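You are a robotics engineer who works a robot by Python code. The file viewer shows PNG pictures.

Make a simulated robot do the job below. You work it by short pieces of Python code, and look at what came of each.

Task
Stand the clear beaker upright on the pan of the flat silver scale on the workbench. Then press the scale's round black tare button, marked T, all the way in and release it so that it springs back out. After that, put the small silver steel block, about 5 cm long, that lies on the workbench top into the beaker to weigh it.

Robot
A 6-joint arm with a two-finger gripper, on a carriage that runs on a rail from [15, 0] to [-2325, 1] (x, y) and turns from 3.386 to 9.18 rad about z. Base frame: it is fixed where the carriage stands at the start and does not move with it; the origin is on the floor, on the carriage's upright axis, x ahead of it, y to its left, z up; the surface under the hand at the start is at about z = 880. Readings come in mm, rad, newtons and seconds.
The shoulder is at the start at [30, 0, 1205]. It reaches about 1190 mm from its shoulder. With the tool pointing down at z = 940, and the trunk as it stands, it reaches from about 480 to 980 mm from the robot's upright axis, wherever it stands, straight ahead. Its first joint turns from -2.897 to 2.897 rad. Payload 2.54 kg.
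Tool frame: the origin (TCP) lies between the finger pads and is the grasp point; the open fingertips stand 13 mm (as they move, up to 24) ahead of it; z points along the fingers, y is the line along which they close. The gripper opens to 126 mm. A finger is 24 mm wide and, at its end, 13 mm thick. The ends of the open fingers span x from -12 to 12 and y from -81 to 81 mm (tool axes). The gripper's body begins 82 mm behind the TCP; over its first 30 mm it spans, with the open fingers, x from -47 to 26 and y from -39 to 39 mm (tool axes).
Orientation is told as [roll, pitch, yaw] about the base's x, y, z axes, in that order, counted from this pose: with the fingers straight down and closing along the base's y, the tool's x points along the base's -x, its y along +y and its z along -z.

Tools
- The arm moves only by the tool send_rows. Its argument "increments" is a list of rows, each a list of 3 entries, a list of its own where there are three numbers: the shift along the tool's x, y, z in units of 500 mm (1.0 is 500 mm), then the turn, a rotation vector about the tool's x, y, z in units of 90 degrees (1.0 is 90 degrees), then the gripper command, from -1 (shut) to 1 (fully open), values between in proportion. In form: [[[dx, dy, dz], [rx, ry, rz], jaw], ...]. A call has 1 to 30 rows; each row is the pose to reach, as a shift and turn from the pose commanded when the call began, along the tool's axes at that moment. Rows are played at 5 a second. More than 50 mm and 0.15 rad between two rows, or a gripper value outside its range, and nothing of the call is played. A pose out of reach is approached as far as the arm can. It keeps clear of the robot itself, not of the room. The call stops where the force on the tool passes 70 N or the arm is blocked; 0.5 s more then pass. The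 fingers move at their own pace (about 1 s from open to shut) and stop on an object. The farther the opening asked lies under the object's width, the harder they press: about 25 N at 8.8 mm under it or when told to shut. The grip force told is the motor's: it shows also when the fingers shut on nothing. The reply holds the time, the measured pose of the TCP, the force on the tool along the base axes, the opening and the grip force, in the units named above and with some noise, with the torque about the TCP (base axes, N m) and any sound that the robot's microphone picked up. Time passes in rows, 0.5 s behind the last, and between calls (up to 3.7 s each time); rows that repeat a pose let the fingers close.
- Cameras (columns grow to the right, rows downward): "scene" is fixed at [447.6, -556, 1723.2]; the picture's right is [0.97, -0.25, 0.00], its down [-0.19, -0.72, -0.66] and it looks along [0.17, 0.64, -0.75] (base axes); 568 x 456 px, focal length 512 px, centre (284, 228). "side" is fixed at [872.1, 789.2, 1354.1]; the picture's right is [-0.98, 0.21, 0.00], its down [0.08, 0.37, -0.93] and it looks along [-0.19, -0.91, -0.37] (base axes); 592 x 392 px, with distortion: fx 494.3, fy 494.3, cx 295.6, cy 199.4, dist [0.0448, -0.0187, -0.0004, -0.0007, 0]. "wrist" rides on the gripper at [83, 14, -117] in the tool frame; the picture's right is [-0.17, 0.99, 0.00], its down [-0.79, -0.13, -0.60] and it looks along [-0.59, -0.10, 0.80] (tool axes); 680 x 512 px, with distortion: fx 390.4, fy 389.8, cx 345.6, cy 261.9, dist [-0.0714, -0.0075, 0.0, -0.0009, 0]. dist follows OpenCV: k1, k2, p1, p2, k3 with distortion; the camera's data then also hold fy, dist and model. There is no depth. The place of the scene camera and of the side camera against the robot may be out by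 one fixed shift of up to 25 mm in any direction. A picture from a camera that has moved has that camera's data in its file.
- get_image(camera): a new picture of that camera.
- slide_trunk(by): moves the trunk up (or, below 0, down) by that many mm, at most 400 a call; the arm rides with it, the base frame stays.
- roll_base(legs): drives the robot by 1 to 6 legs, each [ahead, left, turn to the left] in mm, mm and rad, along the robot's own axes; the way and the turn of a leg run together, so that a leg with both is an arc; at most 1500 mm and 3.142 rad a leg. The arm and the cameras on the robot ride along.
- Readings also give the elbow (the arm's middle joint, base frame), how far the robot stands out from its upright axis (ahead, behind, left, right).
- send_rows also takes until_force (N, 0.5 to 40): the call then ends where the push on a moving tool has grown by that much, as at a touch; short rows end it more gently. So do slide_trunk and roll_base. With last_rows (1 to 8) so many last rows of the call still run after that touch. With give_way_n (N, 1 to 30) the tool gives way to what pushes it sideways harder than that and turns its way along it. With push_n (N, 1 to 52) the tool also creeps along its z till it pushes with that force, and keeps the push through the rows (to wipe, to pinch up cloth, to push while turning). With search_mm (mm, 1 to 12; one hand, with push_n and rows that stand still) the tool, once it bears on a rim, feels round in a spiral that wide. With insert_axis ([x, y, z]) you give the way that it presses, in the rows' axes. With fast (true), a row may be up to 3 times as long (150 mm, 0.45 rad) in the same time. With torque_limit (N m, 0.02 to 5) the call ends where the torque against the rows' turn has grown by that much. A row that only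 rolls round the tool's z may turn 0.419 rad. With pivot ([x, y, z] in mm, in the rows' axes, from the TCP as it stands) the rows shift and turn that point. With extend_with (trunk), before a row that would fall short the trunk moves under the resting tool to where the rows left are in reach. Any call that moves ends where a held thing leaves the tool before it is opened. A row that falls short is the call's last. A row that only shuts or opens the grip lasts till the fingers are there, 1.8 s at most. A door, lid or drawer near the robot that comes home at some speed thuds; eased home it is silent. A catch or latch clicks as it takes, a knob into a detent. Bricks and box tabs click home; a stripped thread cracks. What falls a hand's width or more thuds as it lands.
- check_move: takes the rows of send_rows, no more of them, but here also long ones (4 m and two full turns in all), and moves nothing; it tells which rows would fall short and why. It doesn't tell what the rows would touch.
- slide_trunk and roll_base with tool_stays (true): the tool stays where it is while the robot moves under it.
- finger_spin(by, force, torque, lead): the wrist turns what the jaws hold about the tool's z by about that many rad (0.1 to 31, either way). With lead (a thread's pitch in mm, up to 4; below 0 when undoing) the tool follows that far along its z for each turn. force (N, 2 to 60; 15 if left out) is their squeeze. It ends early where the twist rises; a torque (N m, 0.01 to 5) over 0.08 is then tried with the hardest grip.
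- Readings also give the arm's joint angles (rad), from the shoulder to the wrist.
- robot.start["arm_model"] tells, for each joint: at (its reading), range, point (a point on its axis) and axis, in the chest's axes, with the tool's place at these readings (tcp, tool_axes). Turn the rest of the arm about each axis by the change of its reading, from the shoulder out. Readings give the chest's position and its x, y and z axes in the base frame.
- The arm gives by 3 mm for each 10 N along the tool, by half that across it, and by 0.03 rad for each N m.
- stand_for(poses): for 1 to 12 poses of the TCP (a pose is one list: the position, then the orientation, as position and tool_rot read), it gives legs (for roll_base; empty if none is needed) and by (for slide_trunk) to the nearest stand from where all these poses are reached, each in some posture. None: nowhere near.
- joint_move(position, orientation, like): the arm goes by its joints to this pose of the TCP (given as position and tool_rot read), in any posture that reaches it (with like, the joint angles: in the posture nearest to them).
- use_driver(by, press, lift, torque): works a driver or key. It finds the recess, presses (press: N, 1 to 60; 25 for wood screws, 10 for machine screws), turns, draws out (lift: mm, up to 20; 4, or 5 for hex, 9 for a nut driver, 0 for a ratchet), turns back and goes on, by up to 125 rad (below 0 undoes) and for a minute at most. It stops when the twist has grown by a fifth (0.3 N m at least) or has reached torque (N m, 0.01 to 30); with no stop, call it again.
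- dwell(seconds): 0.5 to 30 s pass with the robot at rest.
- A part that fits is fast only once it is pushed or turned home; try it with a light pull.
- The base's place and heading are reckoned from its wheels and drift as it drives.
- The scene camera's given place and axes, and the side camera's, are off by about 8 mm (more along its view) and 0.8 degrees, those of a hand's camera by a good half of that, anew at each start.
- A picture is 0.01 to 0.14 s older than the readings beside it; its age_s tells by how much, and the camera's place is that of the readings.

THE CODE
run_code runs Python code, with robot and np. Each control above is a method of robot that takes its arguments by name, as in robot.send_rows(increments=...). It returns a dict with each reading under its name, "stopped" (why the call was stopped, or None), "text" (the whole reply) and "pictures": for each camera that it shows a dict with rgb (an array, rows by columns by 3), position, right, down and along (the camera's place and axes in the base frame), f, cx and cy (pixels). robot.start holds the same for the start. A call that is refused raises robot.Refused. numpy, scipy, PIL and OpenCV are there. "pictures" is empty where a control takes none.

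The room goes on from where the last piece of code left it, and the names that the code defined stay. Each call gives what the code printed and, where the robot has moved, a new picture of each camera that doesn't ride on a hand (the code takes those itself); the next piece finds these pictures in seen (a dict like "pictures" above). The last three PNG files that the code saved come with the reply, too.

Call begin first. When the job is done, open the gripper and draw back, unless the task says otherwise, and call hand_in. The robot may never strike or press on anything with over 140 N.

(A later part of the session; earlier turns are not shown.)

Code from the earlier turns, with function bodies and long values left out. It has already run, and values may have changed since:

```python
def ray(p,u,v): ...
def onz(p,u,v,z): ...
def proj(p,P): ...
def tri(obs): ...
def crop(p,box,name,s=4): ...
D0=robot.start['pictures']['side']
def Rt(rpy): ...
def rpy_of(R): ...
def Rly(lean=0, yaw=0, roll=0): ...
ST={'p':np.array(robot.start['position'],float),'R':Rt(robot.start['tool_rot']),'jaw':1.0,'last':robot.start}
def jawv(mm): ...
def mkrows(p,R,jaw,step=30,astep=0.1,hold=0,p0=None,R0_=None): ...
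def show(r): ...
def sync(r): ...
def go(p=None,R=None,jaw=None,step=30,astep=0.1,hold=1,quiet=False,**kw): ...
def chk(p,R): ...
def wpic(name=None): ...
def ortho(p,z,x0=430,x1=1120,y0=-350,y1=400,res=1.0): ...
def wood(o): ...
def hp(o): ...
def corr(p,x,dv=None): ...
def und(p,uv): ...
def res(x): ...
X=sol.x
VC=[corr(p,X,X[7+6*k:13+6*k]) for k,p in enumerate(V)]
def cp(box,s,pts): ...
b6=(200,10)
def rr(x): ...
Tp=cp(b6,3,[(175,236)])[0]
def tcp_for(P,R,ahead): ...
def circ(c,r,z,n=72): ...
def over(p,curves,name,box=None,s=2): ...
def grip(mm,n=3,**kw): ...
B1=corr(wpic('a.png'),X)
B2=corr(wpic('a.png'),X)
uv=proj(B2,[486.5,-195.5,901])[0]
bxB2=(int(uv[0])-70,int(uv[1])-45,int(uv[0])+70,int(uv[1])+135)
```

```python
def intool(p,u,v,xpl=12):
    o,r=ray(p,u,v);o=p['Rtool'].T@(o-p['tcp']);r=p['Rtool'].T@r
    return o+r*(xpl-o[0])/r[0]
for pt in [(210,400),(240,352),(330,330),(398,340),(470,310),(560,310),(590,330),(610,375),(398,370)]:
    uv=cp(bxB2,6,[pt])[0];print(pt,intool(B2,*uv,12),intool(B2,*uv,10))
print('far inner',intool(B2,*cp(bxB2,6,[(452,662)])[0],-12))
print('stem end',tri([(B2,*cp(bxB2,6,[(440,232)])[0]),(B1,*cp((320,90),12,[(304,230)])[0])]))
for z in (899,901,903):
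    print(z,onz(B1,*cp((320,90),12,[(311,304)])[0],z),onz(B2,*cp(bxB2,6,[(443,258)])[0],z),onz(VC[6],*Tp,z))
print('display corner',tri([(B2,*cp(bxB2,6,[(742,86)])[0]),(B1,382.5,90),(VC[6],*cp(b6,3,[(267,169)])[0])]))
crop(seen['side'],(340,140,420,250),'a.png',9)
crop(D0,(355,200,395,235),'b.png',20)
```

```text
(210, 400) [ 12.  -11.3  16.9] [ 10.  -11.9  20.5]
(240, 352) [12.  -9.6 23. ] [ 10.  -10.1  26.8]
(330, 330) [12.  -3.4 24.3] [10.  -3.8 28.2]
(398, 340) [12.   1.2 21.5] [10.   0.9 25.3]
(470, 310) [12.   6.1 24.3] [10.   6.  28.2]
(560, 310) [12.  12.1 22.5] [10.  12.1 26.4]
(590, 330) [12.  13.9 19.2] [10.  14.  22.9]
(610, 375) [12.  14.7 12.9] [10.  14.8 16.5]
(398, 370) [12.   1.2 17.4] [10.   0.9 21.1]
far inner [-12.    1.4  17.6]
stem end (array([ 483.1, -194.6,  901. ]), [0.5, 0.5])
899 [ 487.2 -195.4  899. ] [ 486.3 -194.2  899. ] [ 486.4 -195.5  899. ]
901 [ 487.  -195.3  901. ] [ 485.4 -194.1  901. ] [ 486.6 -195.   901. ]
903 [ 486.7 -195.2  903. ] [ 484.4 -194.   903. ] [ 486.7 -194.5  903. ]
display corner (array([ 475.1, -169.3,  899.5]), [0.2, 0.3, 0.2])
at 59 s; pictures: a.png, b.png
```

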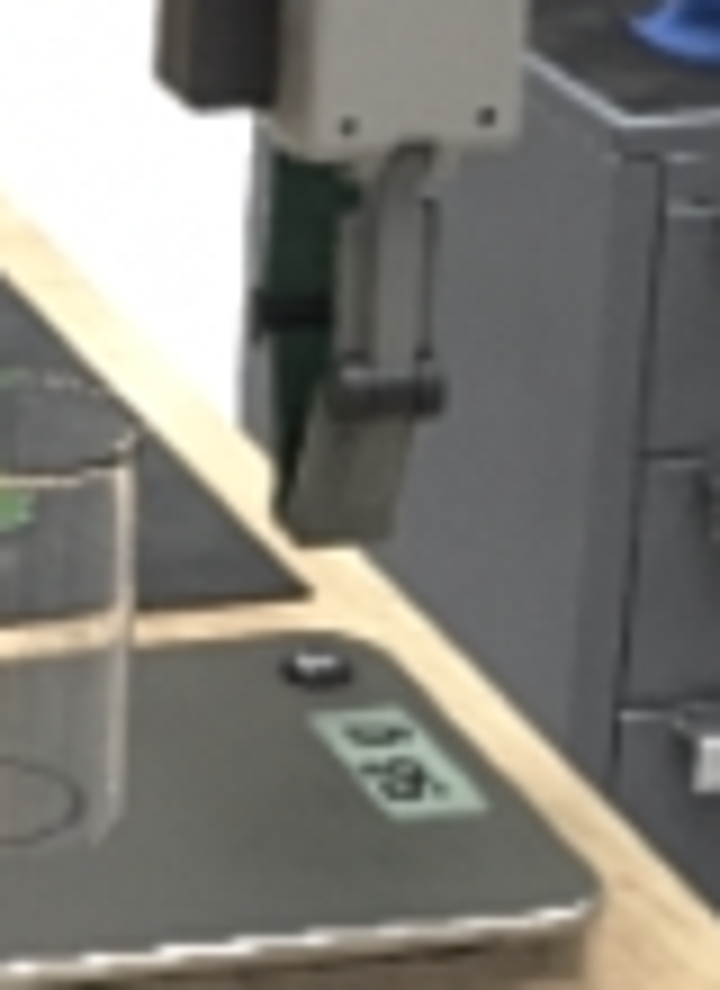

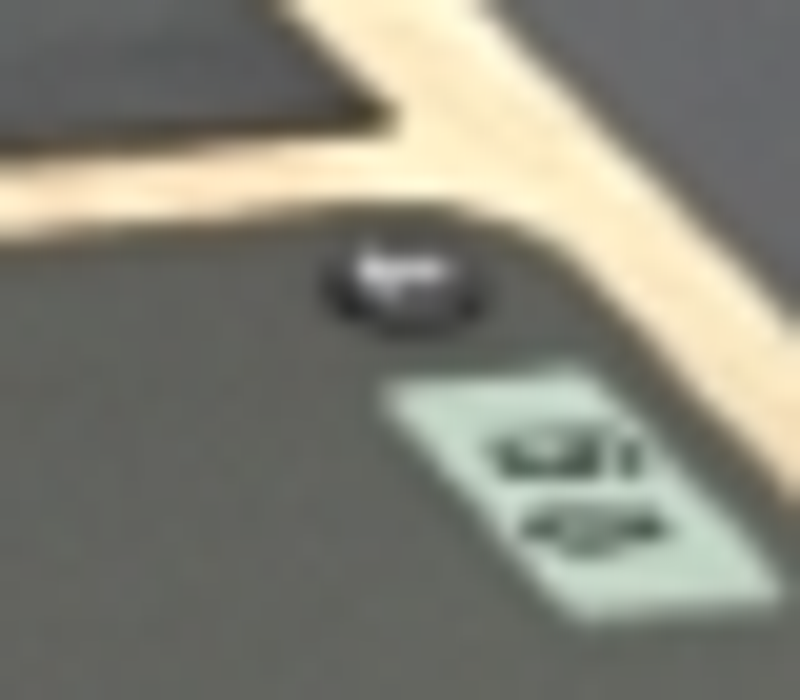

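```python
RP=Rly(12,0,14)
tipc=np.array([10.5,-7.5,23.6])
BT=np.array([486.3,-194.8,902.5])
pp=BT-RP@tipc;print(pp,RP.round(2).tolist())
chk(pp+[0,0,30],RP);chk(pp-[0,0,8],RP)
```

```text
[ 491.4 -193.2  928.9] [[-0.98, -0.05, 0.2], [0.0, 0.97, 0.24], [-0.21, 0.24, -0.95]]
every row is in reach
every row is in reach
at 59 s; pictures: scene, side
```

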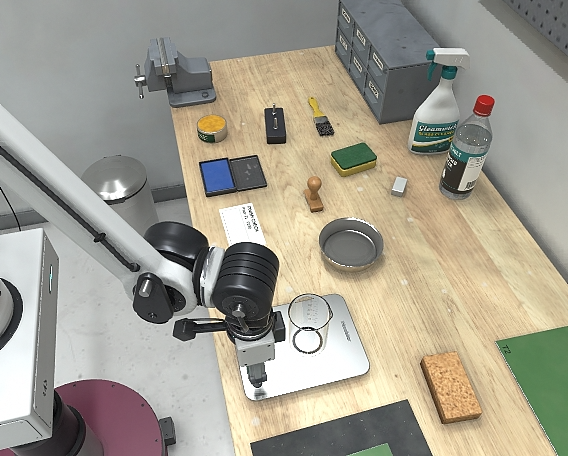

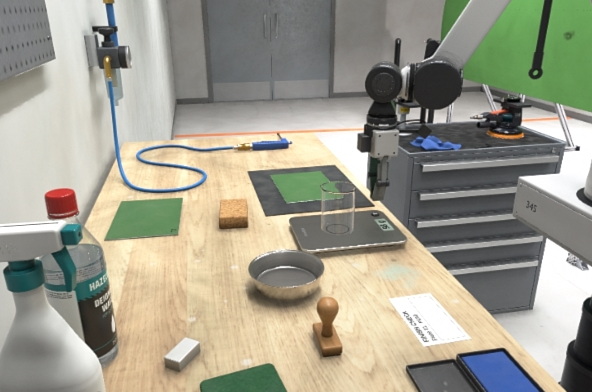

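```python
go(pp+[0,0,28],RP,step=10,astep=0.06,hold=1)
r=go(pp+[0,0,6],RP,step=4,hold=3,until_force=3)
B3=corr(wpic(),X)
tip=B3['tcp']+B3['Rtool']@tipc;print('tip',tip)
over(B3,[circ(BT,9,900,36),[tip],[[tip[0],tip[1],902.5]]],'a.png',(290,140,420,260),8)
d=robot.get_image(camera='side')['pictures']['side'];crop(d,(345,165,415,235),'b.png',12)
```

```text
t 61.2 pos [492.6, -194.6, 957.7] rot [13.87, -12.09, -0.34] F [0.0, -0.1, 0.5] T [0.02, 0.0, 0.02] gap 0.0 grip 19.2 stop None
    ["joints allow a turn about the tool's z of: [3.491, -2.443]"]
t 63.2 pos [492.5, -195.8, 934.2] rot [13.87, -12.09, -0.34] F [0.0, 0.2, 0.0] T [-0.02, 0.01, 0.01] gap 0.0 grip 18.8 stop None
    ['mean force: [0.2, 0.01, -0.14]', "joints allow a turn about the tool's z of: [3.491, -2.443]"]
tip [ 487.4 -197.4  907.8]
at 63 s; pictures: scene, side, a.png, b.png
```

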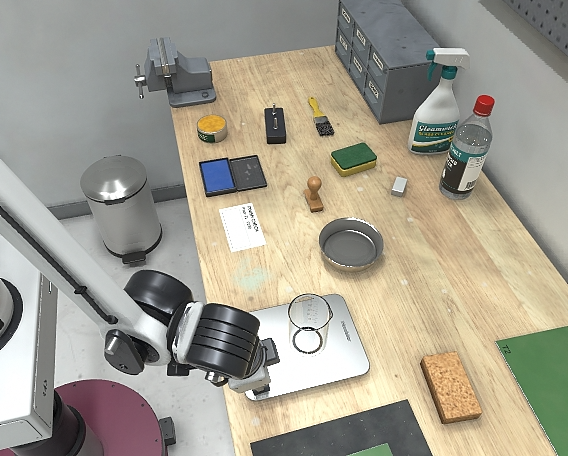

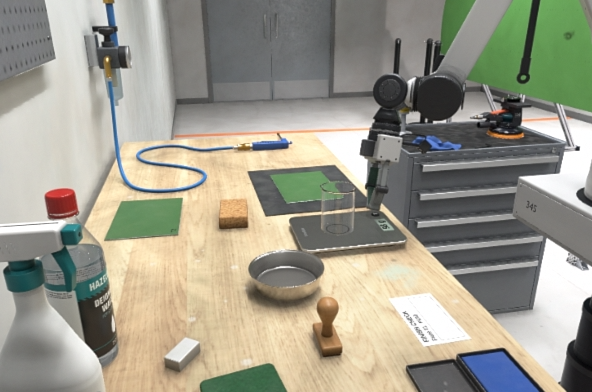

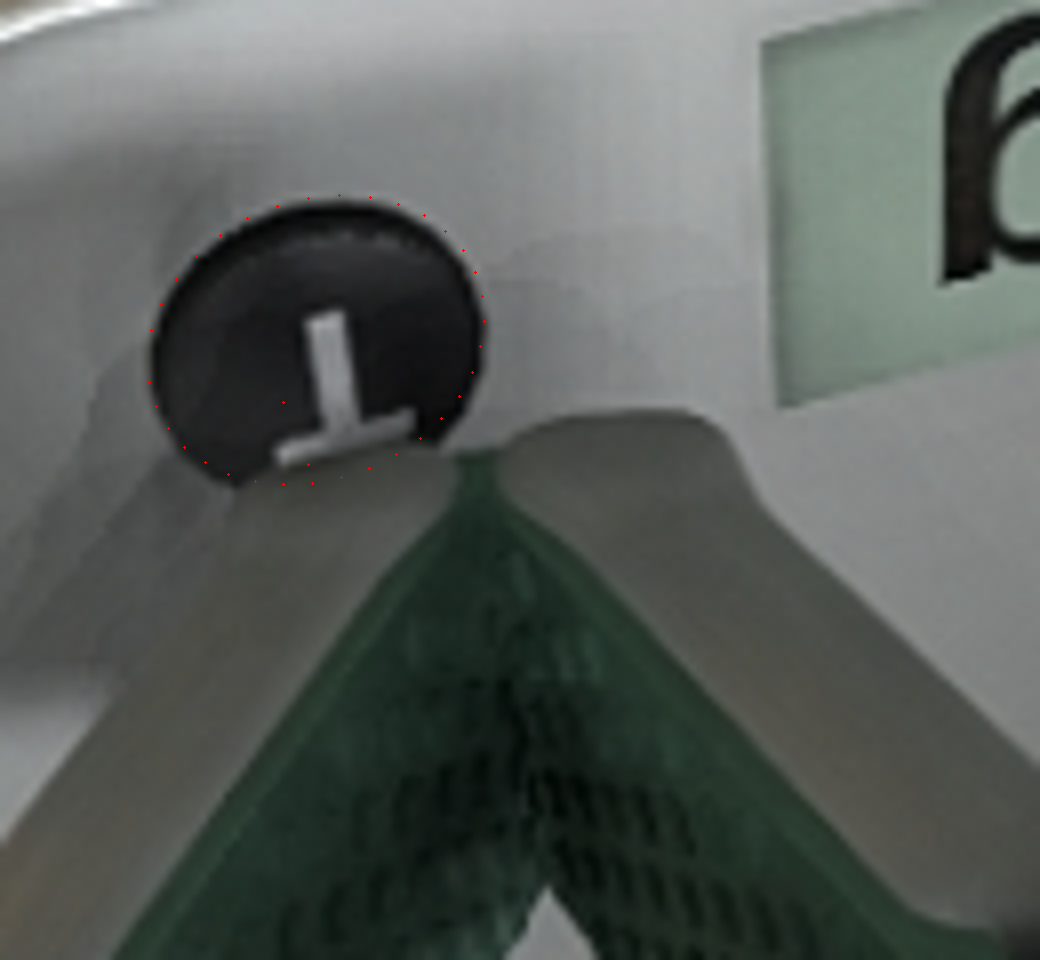

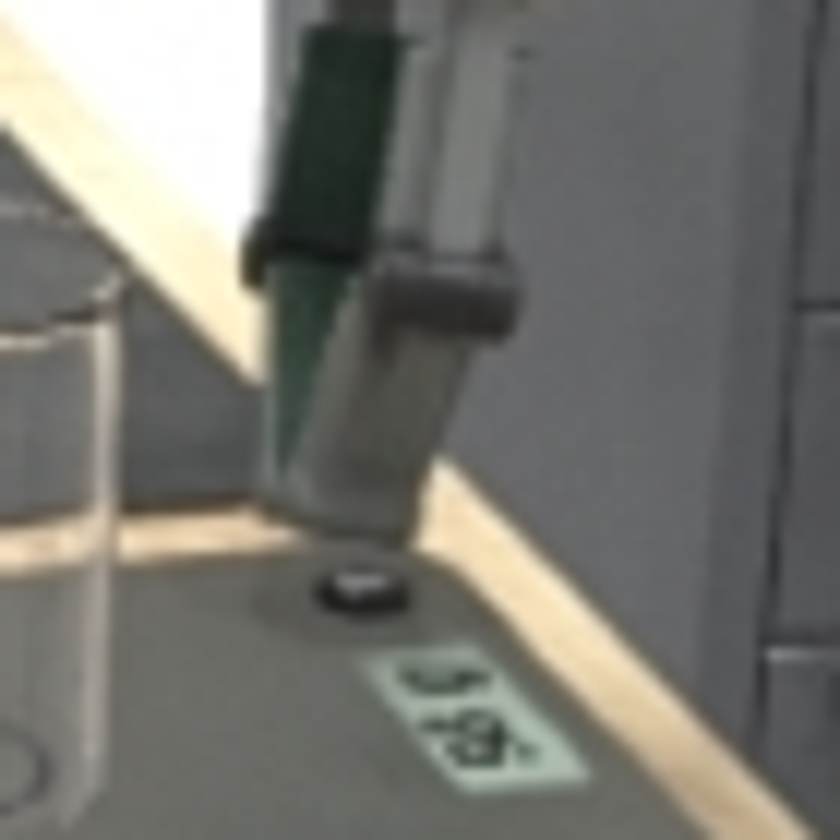

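```python
go(ST['p']+[-2.0,1.8,-2.5],hold=2)
base=ST['p'].copy()
log=[]
for k in range(1,16):
    r=go(base-[0,0,1.0*k],hold=0,quiet=True)
    tip=np.array(r['position'])+Rt(r['tool_rot'])@tipc
    print(k,r['time'],'tip',tip,'F',r['wrist_force'],'gap',r['finger_gap'],r['stopped'],[l for l in r['text'].split('\n') if 'sound' in l or 'click' in l or 'hear' in l])
    if r['wrist_force'][2]>11 or r['stopped']: break
B4=corr(wpic(),X)
go(base+[0,0,8],step=5,hold=2)
B5=corr(wpic(),X)
crop(B4,(270,100,620,280),'a.png',3.5);crop(B5,(270,100,620,280),'b.png',3.5)
```

```text
t 63.9 pos [490.9, -193.3, 931.0] rot [13.87, -12.09, -0.34] F [-0.1, 0.2, -0.1] T [-0.02, 0.01, 0.03] gap 0.0 grip 19.0 stop None
    ['mean force: [-0.77, 0.25, -0.3]', "joints allow a turn about the tool's z of: [3.491, -2.443]"]
1 64.4 tip [ 485.2 -194.7  903.8] F [-0.2, -0.2, -0.1] gap 0.0 None []
2 64.6 tip [ 485.  -194.7  903.5] F [-0.3, -0.1, -0.6] gap 0.0 None []
3 64.9 tip [ 485.9 -195.3  903.6] F [0.3, 0.3, -0.1] gap 0.0 None []
4 65.2 tip [ 485.5 -195.4  902.8] F [0.4, 0.3, 0.3] gap 0.0 None []
5 66.0 tip [ 485.6 -193.1  899.8] F [0.0, -0.4, -0.2] gap 0.0 None []
6 66.5 tip [ 485.4 -193.7  898.8] F [0.4, -0.6, 0.3] gap 0.0 None []
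7 67.1 tip [ 485.3 -193.7  898.3] F [0.1, -0.3, 1.0] gap 0.0 None []
8 67.3 tip [ 483.9 -194.5  898.2] F [0.2, 0.9, 1.3] gap 0.0 None []
9 67.8 tip [ 483.9 -194.5  897.7] F [-0.4, 0.1, 1.2] gap 0.0 None ['heard: click']
10 68.4 tip [ 485.  -194.7  896.3] F [0.7, 1.3, 2.8] gap 0.0 None []
11 68.8 tip [ 485.  -194.7  896.2] F [0.8, 0.9, 6.4] gap 0.0 None []
12 69.0 tip [ 485.  -194.7  896.2] F [0.4, 0.5, 7.4] gap 0.0 None []
13 69.5 tip [ 485.  -194.7  896.2] F [1.1, -1.7, 8.8] gap 0.0 None []
14 69.9 tip [ 484.9 -194.6  896.2] F [1.4, -3.1, 12.1] gap 0.0 None []
t 71.3 pos [491.4, -191.8, 939.9] rot [13.87, -11.97, -0.34] F [0.3, 0.1, 0.3] T [0.04, 0.0, -0.03] gap 0.0 grip 19.3 stop None
    ['mean force: [0.07, 0.33, 0.01]', "joints allow a turn about the tool's z of: [3.491, -2.443]"]
at 71 s; pictures: scene, side, a.png, b.png
```

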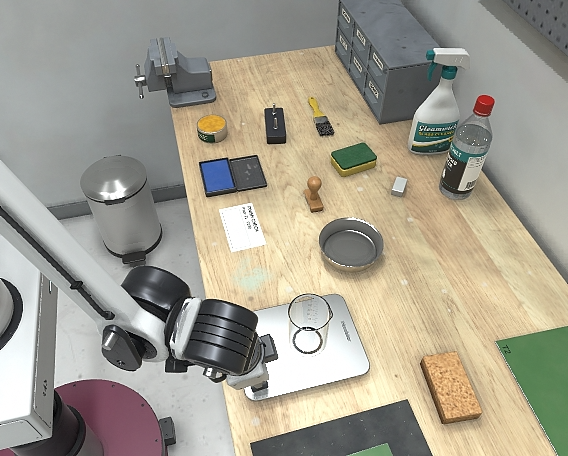

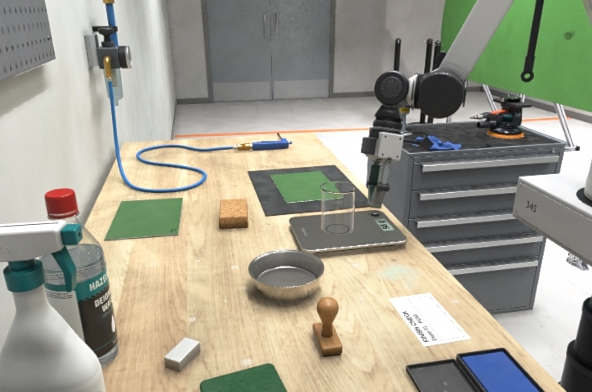

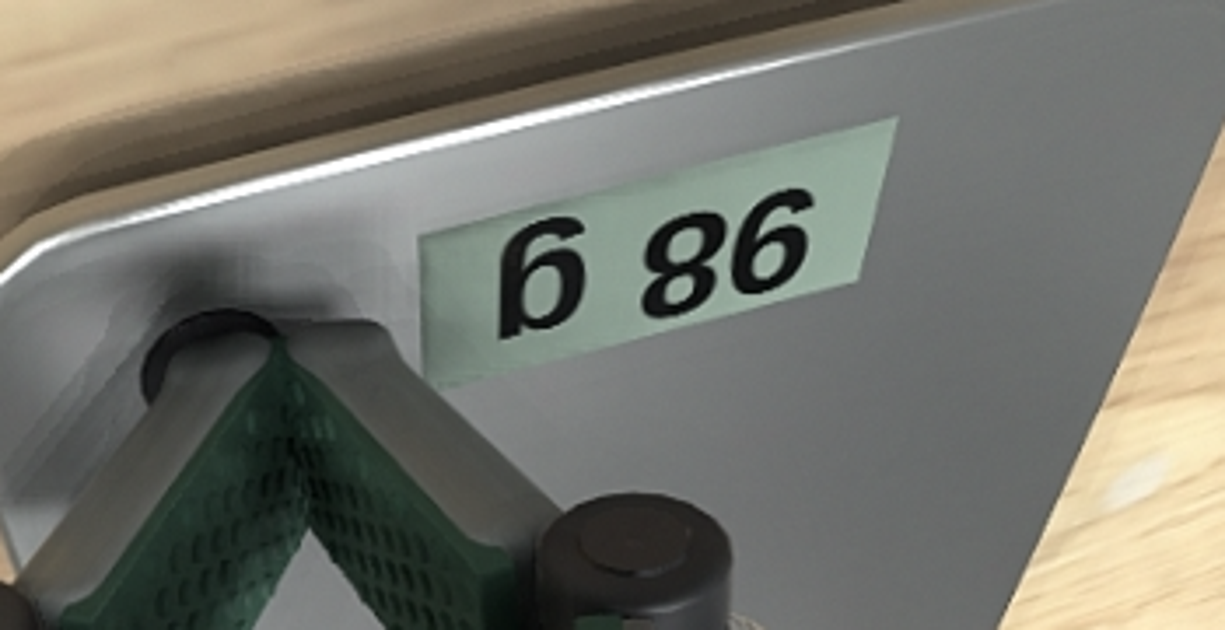

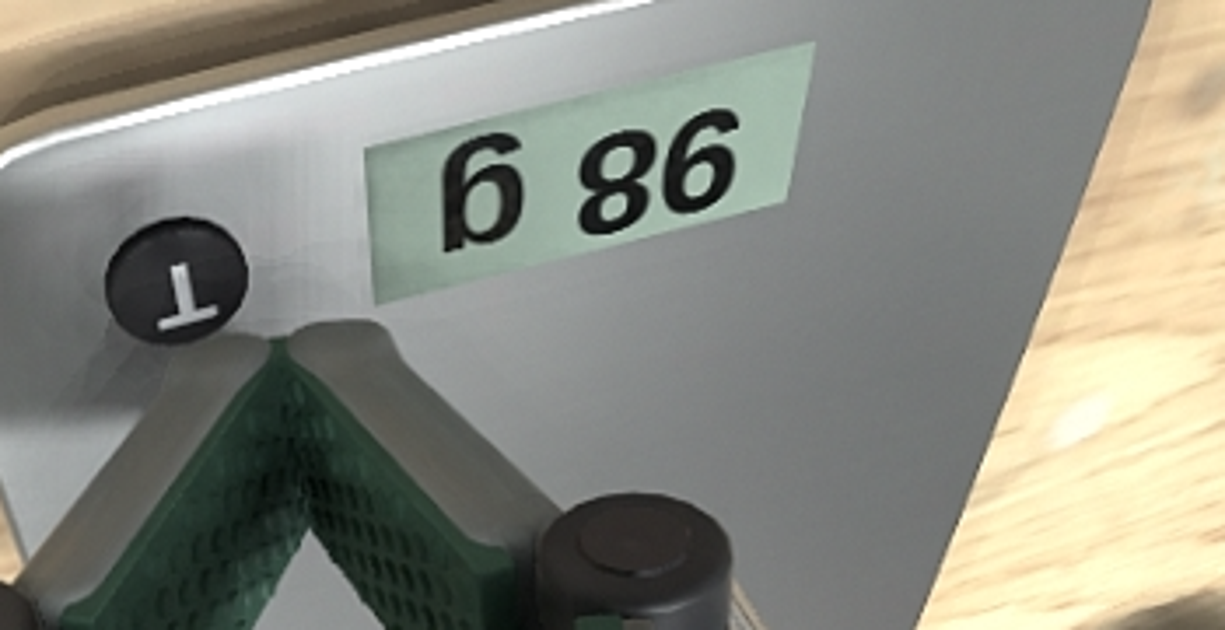

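```python
r=robot.dwell(seconds=3);show(r)
B6=corr(wpic(),X)
crop(B6,(270,100,620,280),'a.png',3.5)
```

```text
t 74.3 pos [491.4, -191.9, 939.8] rot [13.87, -12.09, -0.34] F [-0.2, -0.5, -0.9] T [-0.04, 0.02, 0.0] gap 0.0 grip 19.3 stop None
    ['mean force: [-0.04, 0.0, -0.06]']
at 74 s; pictures: scene, side, a.png
```

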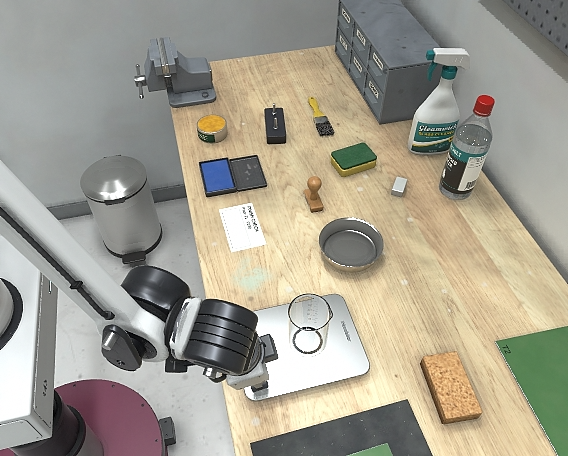

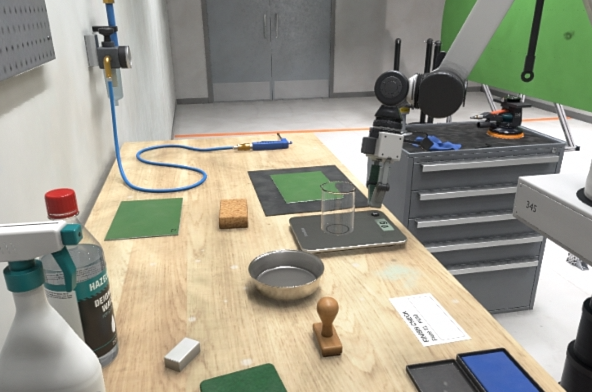

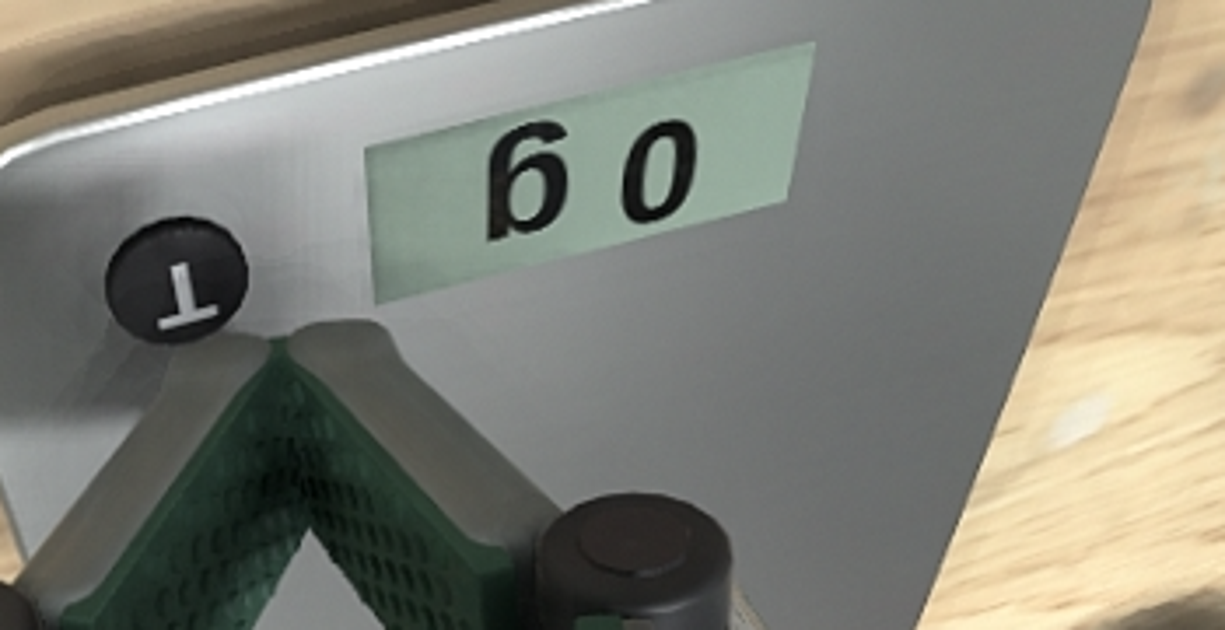

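```python
go(ST['p']+[0,-5,110],step=20,hold=0)
go([620,-60,1110],Rly(0,0),jaw=jawv(70),hold=0)
go([860,130,1040],Rly(0,53),step=25,hold=1)
go([885,163,975],Rly(0,53),step=15,hold=3)
K1=corr(wpic('a.png'),X)
```

```text
t 76.1 pos [490.1, -196.9, 1049.7] rot [13.87, -11.97, -0.34] F [0.4, 1.0, -0.2] T [0.01, -0.01, -0.02] gap 0.0 grip 19.2 stop None
    ["joints allow a turn about the tool's z of: [3.491, -2.269]"]
t 78.2 pos [622.5, -61.9, 1109.5] rot [-0.23, 0.06, 0.0] F [0.0, 0.4, -0.4] T [-0.03, 0.0, 0.02] gap 68.3 grip 0.1 stop None
    ["joints allow a turn about the tool's z of: [2.967, -2.793]"]
t 81.5 pos [862.4, 127.0, 1038.4] rot [0.0, 0.06, 52.65] F [0.8, 1.0, -0.4] T [-0.03, 0.02, -0.01] gap 68.3 grip 0.0 stop None
    ["joints allow a turn about the tool's z of: [3.665, -2.094]"]
t 83.3 pos [886.9, 161.4, 973.5] rot [0.0, -0.06, 52.77] F [0.0, -0.5, -0.7] T [0.01, -0.01, -0.02] gap 68.3 grip 0.1 stop None
    ['mean force: [0.38, 0.02, -0.06]', "joints allow a turn about the tool's z of: [3.665, -2.269]"]
at 83 s; pictures: scene, side, a.png
```

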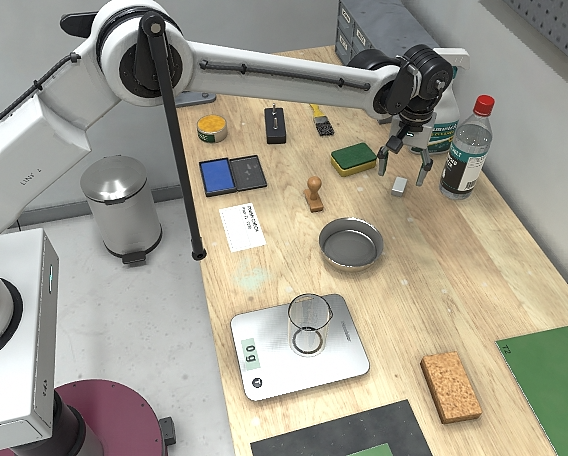

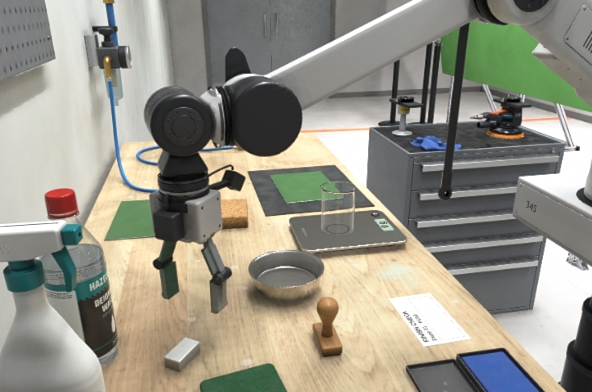

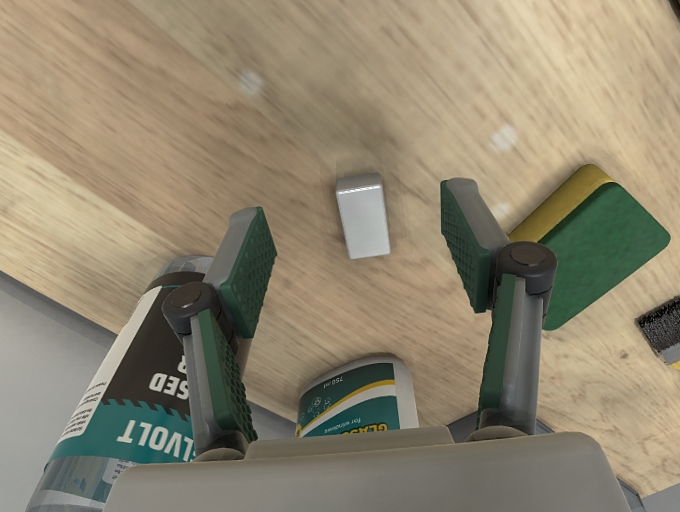

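```python
def boxpts(c,yaw,L,Wd,z0,z1,n=12):
    u=np.array([np.cos(np.radians(yaw)),np.sin(np.radians(yaw)),0]);v=np.array([-u[1],u[0],0])
    cs=[np.array([c[0],c[1],0])+a*L/2*u+b*Wd/2*v for a,b in[(-1,-1),(-1,1),(1,1),(1,-1)]]
    out=[]
    for i in range(4):
        for z in(z0,z1): out.append(np.linspace(cs[i]+[0,0,z],cs[(i+1)%4]+[0,0,z],n))
        out.append(np.linspace(cs[i]+[0,0,z0],cs[i]+[0,0,z1],n//2))
    return out
over(K1,boxpts([906.9,192.8],53.2,48,25,880,898),'a.png',(315,160,415,275),8)
over(VC[4],boxpts([906.9,192.8],53.2,48,25,880,898),'b.png',(550,25,650,110),8)
over(VC[2],boxpts([906.9,192.8],53.2,48,25,880,898),'c.png',(455,130,550,210),8)
```

```text
at 83 s; pictures: a.png, b.png, c.png
```

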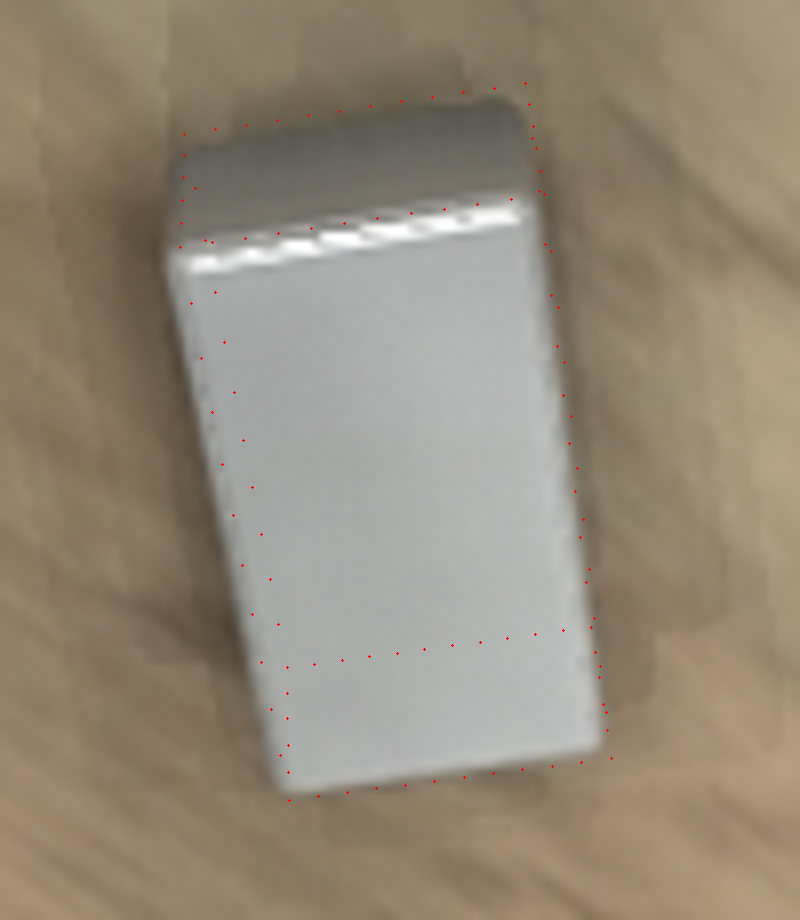

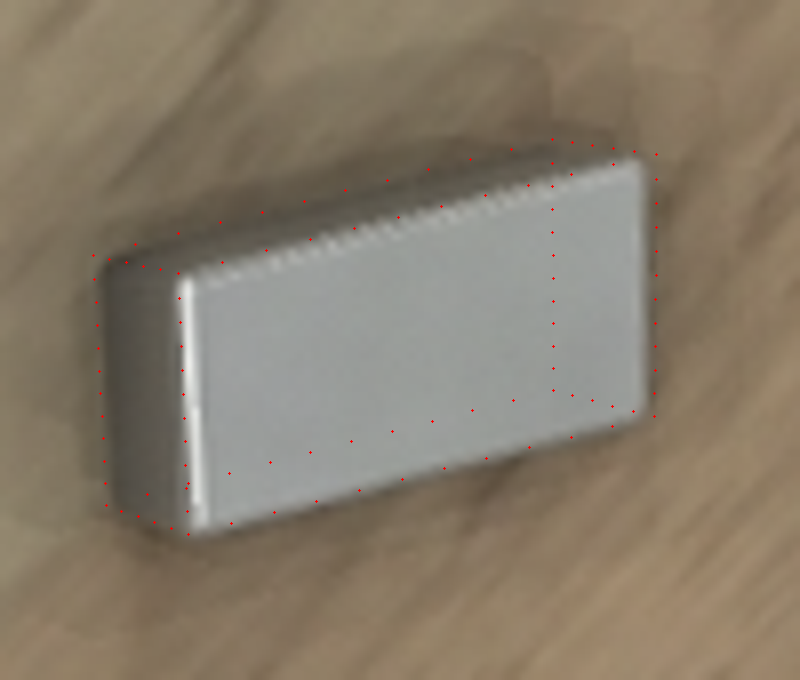

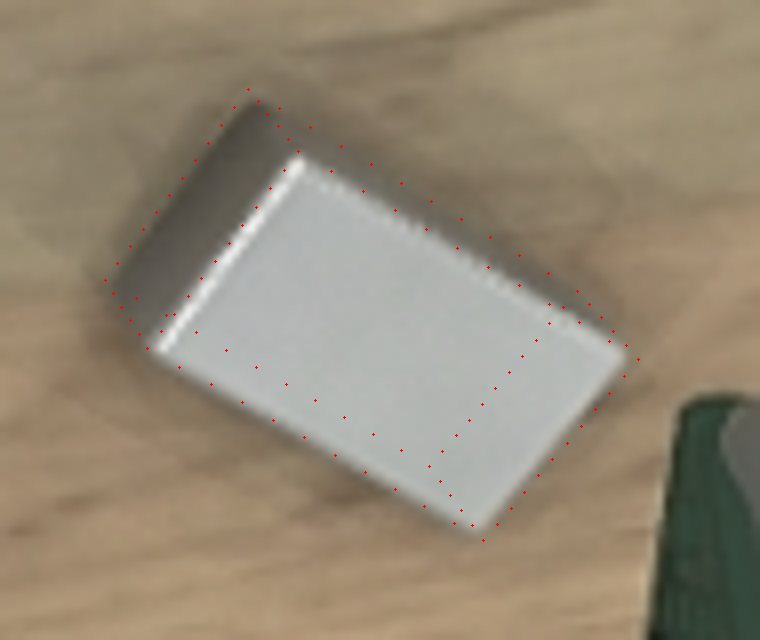

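```python
BL=np.array([907.2,192.4]);ub=np.array([np.cos(np.radians(53)),np.sin(np.radians(53)),0])
RA=Rly(-50,-127);print(RA.round(2).tolist())
cont=np.array([*BL,894.5])+ub*2.0
pA=cont-RA[:,2]*18;print('pA',pA)
RS=Rly(40,0)
pS=np.array([900,-70,906.])-RS[:,2]*18
print('cork',onz(VC[6],198,385,880),onz(VC[6],300,382,880),'plate corner',onz(VC[2],88,241,881),'bowl',onz(VC[4],304,84,920),onz(VC[4],304,177,920))
def chkpath(poses):
    rows=[]
    for p,R in poses:
        rows+=mkrows(p,R,ST['jaw'],5000,10)
    print(robot.check_move(increments=rows)['text'])
chkpath([([820,80,1080],Rly(0,53)),([820,80,1080],Rly(0,-40)),([820,80,1080],Rly(0,-127)),([850,120,1010],Rly(-25,-127)),(pA+[0,0,60],RA),(pA,RA),(pA+[0,0,80],RA),([840,60,1040],Rly(-25,-127)),([840,20,1060],Rly(0,-127)),([840,-20,1060],Rly(0,-60)),([840,-50,1060],Rly(0,0)),(pS+[0,0,60],RS),(pS,RS)])
```

```text
[[0.39, 0.8, 0.46], [0.51, -0.6, 0.61], [0.77, 0.0, -0.64]]
pA [900.1 183.  906.1]
cork [ 768.4 -338.2  880. ] [ 776.  -223.2  880. ] plate corner [ 924.2 -217.9  881. ] bowl [730.4  45.5 920. ] [769.2 -14.  920. ]
would fall short: row 3, 4, 5, 6, 7, 8, 9, 10 (row 3: joint 6 at its end (1 is at the shoulder); short by 1.0 mm and 0.942 rad; another posture of the arm reaches the last pose; with extend_with the robot looks for a place from which the rows are in reach)
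at 83 s; pictures: scene, side
```

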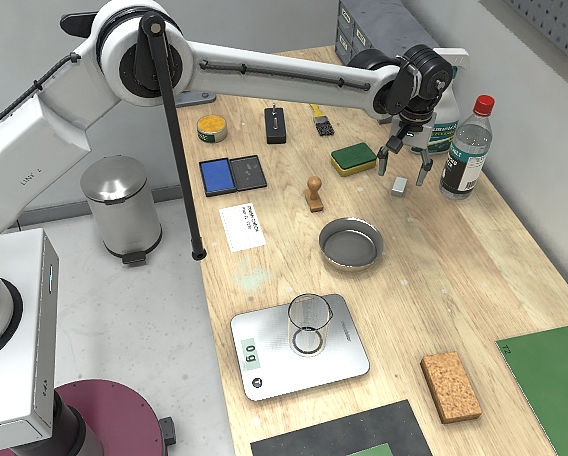

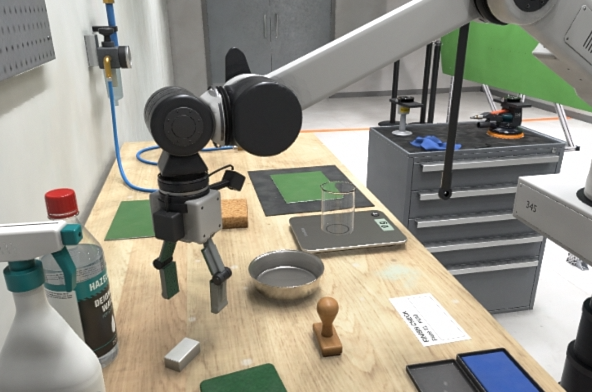

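```python
go([820,80,1070],Rly(0,53),step=25,hold=0)
go([820,80,1070],Rly(0,-55),jaw=jawv(50),astep=0.12,hold=1)
print(ST['last']['joint angles'])
chkpath([([820,80,1070],Rly(0,-127)),([850,120,1010],Rly(-25,-127)),(pA+[0,0,60],RA),(pA,RA),(pA+[0,0,80],RA),([840,60,1040],Rly(-25,-127)),([840,20,1060],Rly(0,-127))])
chkpath([([840,-50,1060],Rly(0,0)),(pS+[0,0,60],RS),(pS,RS)])
```

```text
t 85.2 pos [823.2, 80.1, 1069.3] rot [0.0, -0.06, 52.77] F [-0.2, -0.5, -0.6] T [0.01, 0.0, -0.02] gap 68.3 grip 0.1 stop None
    ["joints allow a turn about the tool's z of: [3.84, -2.094]"]
t 89.0 pos [821.2, 77.5, 1069.9] rot [-0.34, -0.06, -55.06] F [-0.4, 0.5, 0.6] T [0.0, -0.03, 0.01] gap 48.6 grip 0.0 stop None
    ["joints allow a turn about the tool's z of: [1.92, -4.014]"]
[-0.099, 0.78, 0.0, 1.962, -0.003, 1.574, 1.059]
every row is in reach
every row is in reach
at 89 s; pictures: scene, side
```

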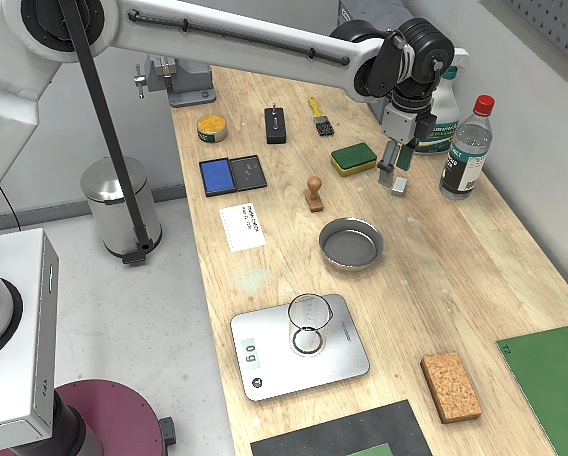

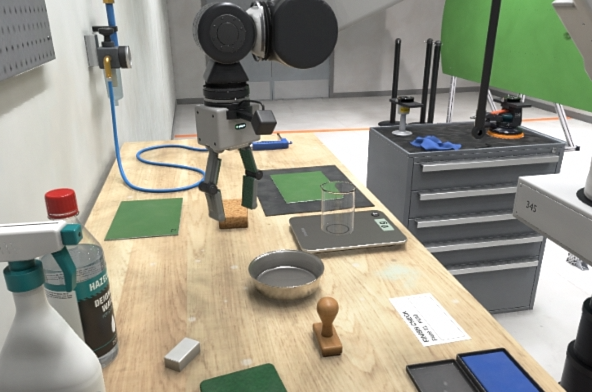

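```python
go([820,80,1070],Rly(0,-127),astep=0.12,hold=0)
go([850,120,1020],Rly(-25,-127),step=20,astep=0.08,hold=0)
go(pA+[0,0,60],RA,step=15,astep=0.07,hold=3)
print(ST['last']['joint angles'],ST['last']['elbow'])
K2=corr(wpic(),X)
over(K2,boxpts(BL,53,47,25,880,897),'a.png',None,1.5)
```

```text
t 91.7 pos [820.8, 78.0, 1069.8] rot [-0.17, -0.23, -127.02] F [0.8, -0.3, -0.3] T [-0.01, 0.02, 0.02] gap 48.6 grip 0.2 stop None
    ["joints allow a turn about the tool's z of: [0.698, -5.236]"]
t 93.5 pos [852.7, 118.6, 1019.9] rot [0.0, 24.52, -127.02] F [0.2, -0.3, 0.3] T [0.0, 0.01, 0.05] gap 48.6 grip 0.1 stop None
    ["joints allow a turn about the tool's z of: [0.698, -5.236]"]
t 95.5 pos [902.6, 182.1, 964.4] rot [0.11, 49.73, -126.97] F [0.0, 0.3, -0.5] T [-0.02, -0.01, 0.01] gap 48.6 grip 0.1 stop None
    ['mean force: [-0.02, -0.03, -0.31]', "joints allow a turn about the tool's z of: [0.873, -5.061]"]
[-0.049, 0.958, 0.0, 2.33, 0.735, 1.059, 2.066] [395.6, 15.4, 1400.5]
at 96 s; pictures: scene, side, a.png
```

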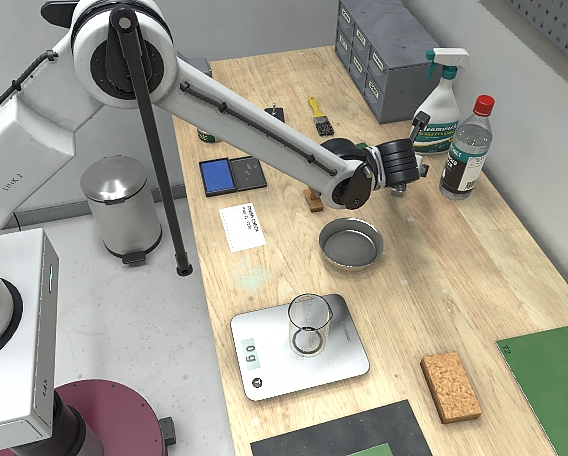

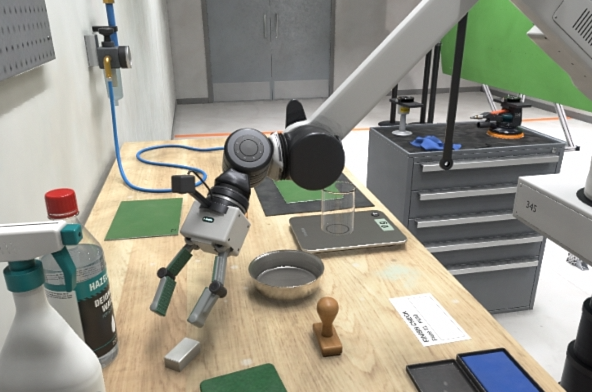

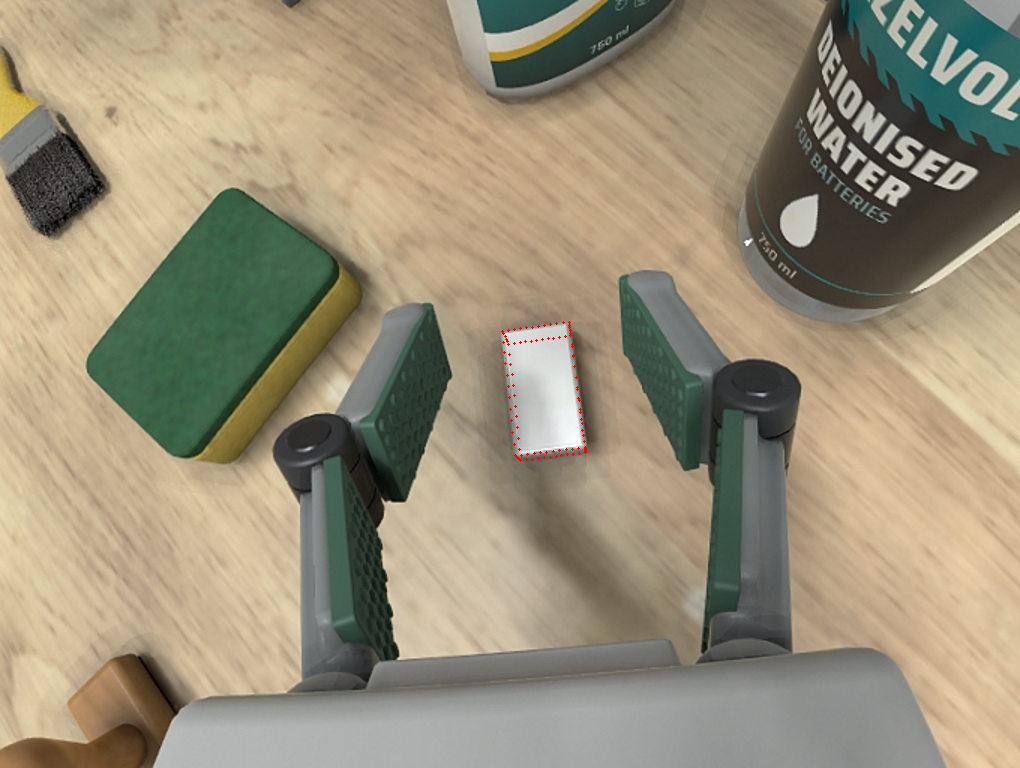

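```python
sync(ST['last'])
go(pA+[0,0,15],RA,step=8,hold=2,until_force=4)
sync(ST['last'])
go(pA,RA,step=2,hold=2,until_force=3)
K3=corr(wpic(),X)
over(K3,boxpts(BL,53,47,25,880,897),'a.png',(220,130,500,350),4)
d=robot.get_image(camera='side')['pictures']['side'];crop(d,(140,260,280,392),'b.png',6)
```

```text
t 97.8 pos [899.0, 181.6, 922.3] rot [-0.23, 50.31, -127.25] F [-0.7, -0.3, 0.3] T [-0.05, 0.01, -0.01] gap 48.6 grip 0.0 stop None
    ['mean force: [0.14, 0.0, -0.02]', "joints allow a turn about the tool's z of: [0.873, -5.061]"]
t 100.2 pos [900.5, 183.7, 904.9] rot [-0.06, 49.79, -126.97] F [0.5, -0.7, 1.5] T [0.07, -0.01, -0.01] gap 47.8 grip 0.0 stop None
    ['mean force: [0.51, 0.04, 0.52]', "joints allow a turn about the tool's z of: [0.873, -5.061]"]
at 100 s; pictures: scene, side, a.png, b.png
```

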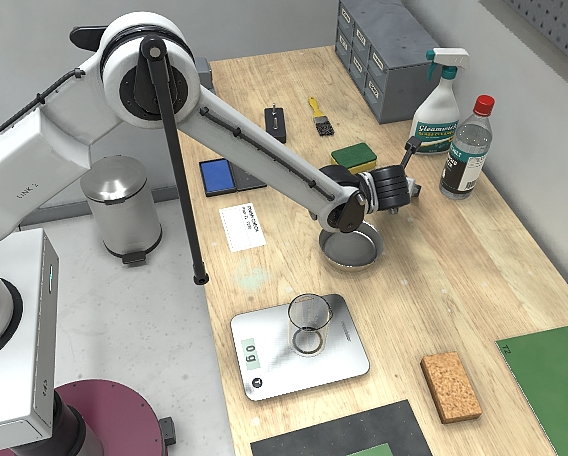

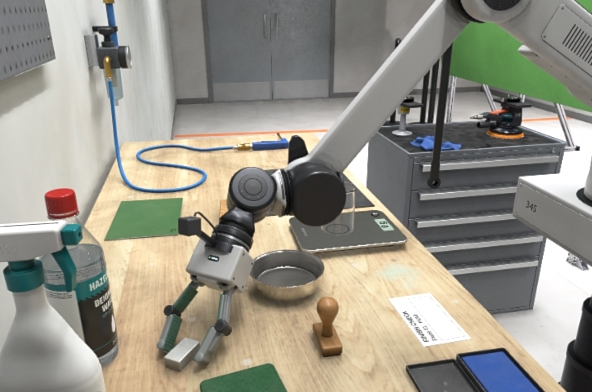

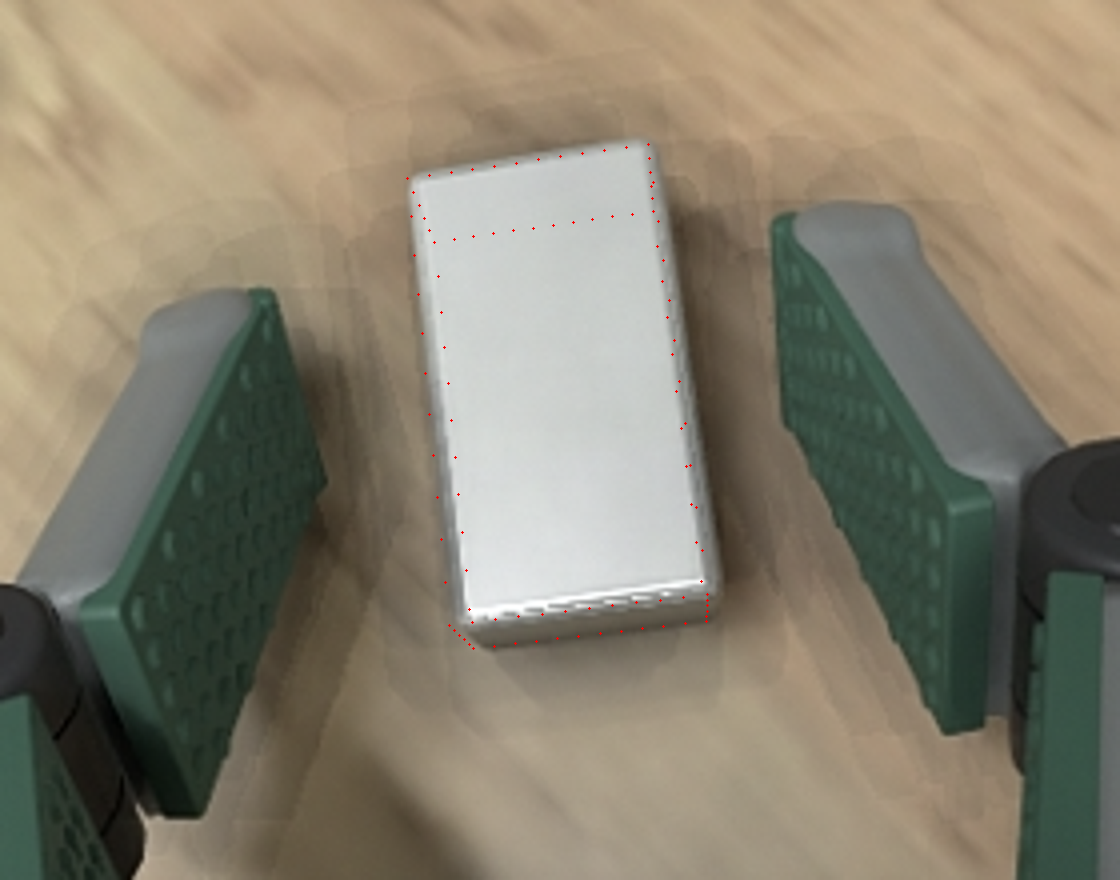

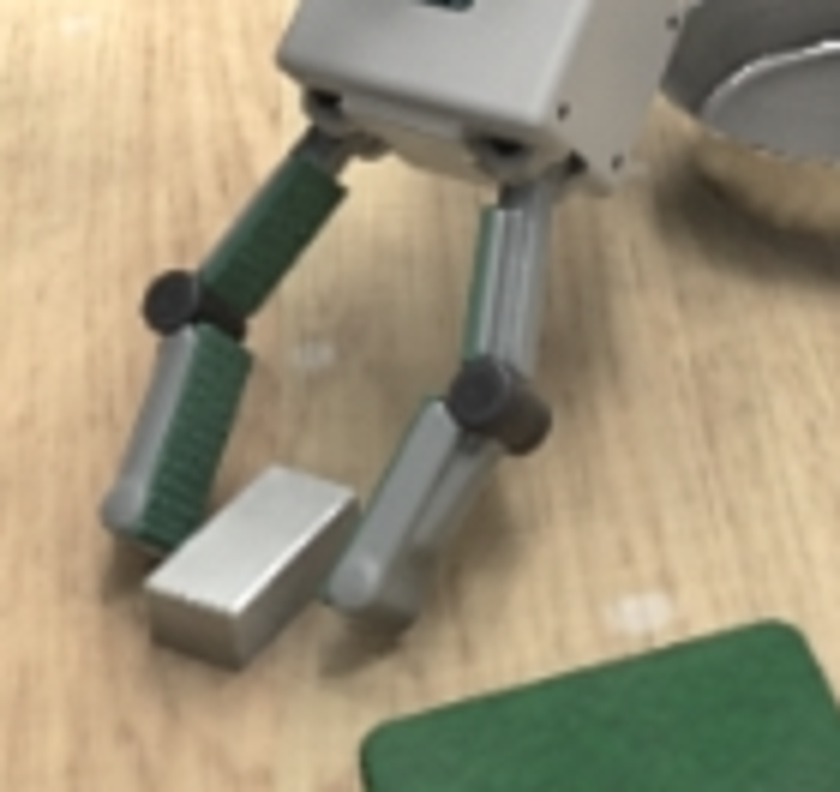

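```python
go(ST['p']+[0,0,1.6],RA,hold=1)
grip(32);grip(26);grip(14,n=4)
K4=corr(wpic(),X);Rgrasp=Rt(ST['last']['tool_rot']);pgrasp=np.array(ST['last']['position'])
go(ST['p']+[0,0,20],RA,step=5,hold=3)
K5=corr(wpic(),X)
crop(K4,(220,130,500,350),'a.png',3);crop(K5,(220,130,500,350),'b.png',3)
d=robot.get_image(camera='side')['pictures']['side'];crop(d,(140,260,280,392),'c.png',6)
```

```text
t 100.8 pos [898.4, 183.0, 904.5] rot [0.06, 49.68, -126.97] F [0.0, 0.7, 0.2] T [0.0, -0.05, 0.0] gap 48.5 grip 0.1 stop None
    ["joints allow a turn about the tool's z of: [0.873, -5.061]"]
t 101.8 pos [898.5, 182.9, 904.6] rot [0.06, 49.68, -126.97] F [-0.1, -0.1, 0.4] T [0.01, 0.01, 0.02] gap 30.3 grip 0.0 stop None
    ['mean force: [0.14, 0.22, -0.06]', "joints allow a turn about the tool's z of: [0.873, -5.061]"]
t 102.8 pos [898.5, 182.9, 904.6] rot [0.06, 49.68, -126.97] F [0.2, 0.5, -0.8] T [0.01, -0.02, -0.01] gap 26.3 grip 4.1 stop None
    ['mean force: [-0.12, -0.31, 0.09]', "joints allow a turn about the tool's z of: [0.873, -5.061]"]
t 104.0 pos [898.5, 182.9, 904.6] rot [0.06, 49.68, -126.97] F [0.7, 0.1, 0.7] T [-0.02, 0.0, 0.01] gap 24.9 grip 23.7 stop None
    ['mean force: [-0.05, -0.08, -0.08]', "joints allow a turn about the tool's z of: [0.873, -5.061]"]
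t 105.5 pos [899.1, 184.7, 927.0] rot [0.06, 49.68, -126.97] F [0.5, 0.0, -1.4] T [-0.03, 0.0, 0.02] gap 24.9 grip 24.1 stop None
    ['mean force: [-0.39, 0.04, -1.52]', "joints allow a turn about the tool's z of: [0.873, -5.061]"]
at 106 s; pictures: scene, side, a.png, b.png, c.png
```

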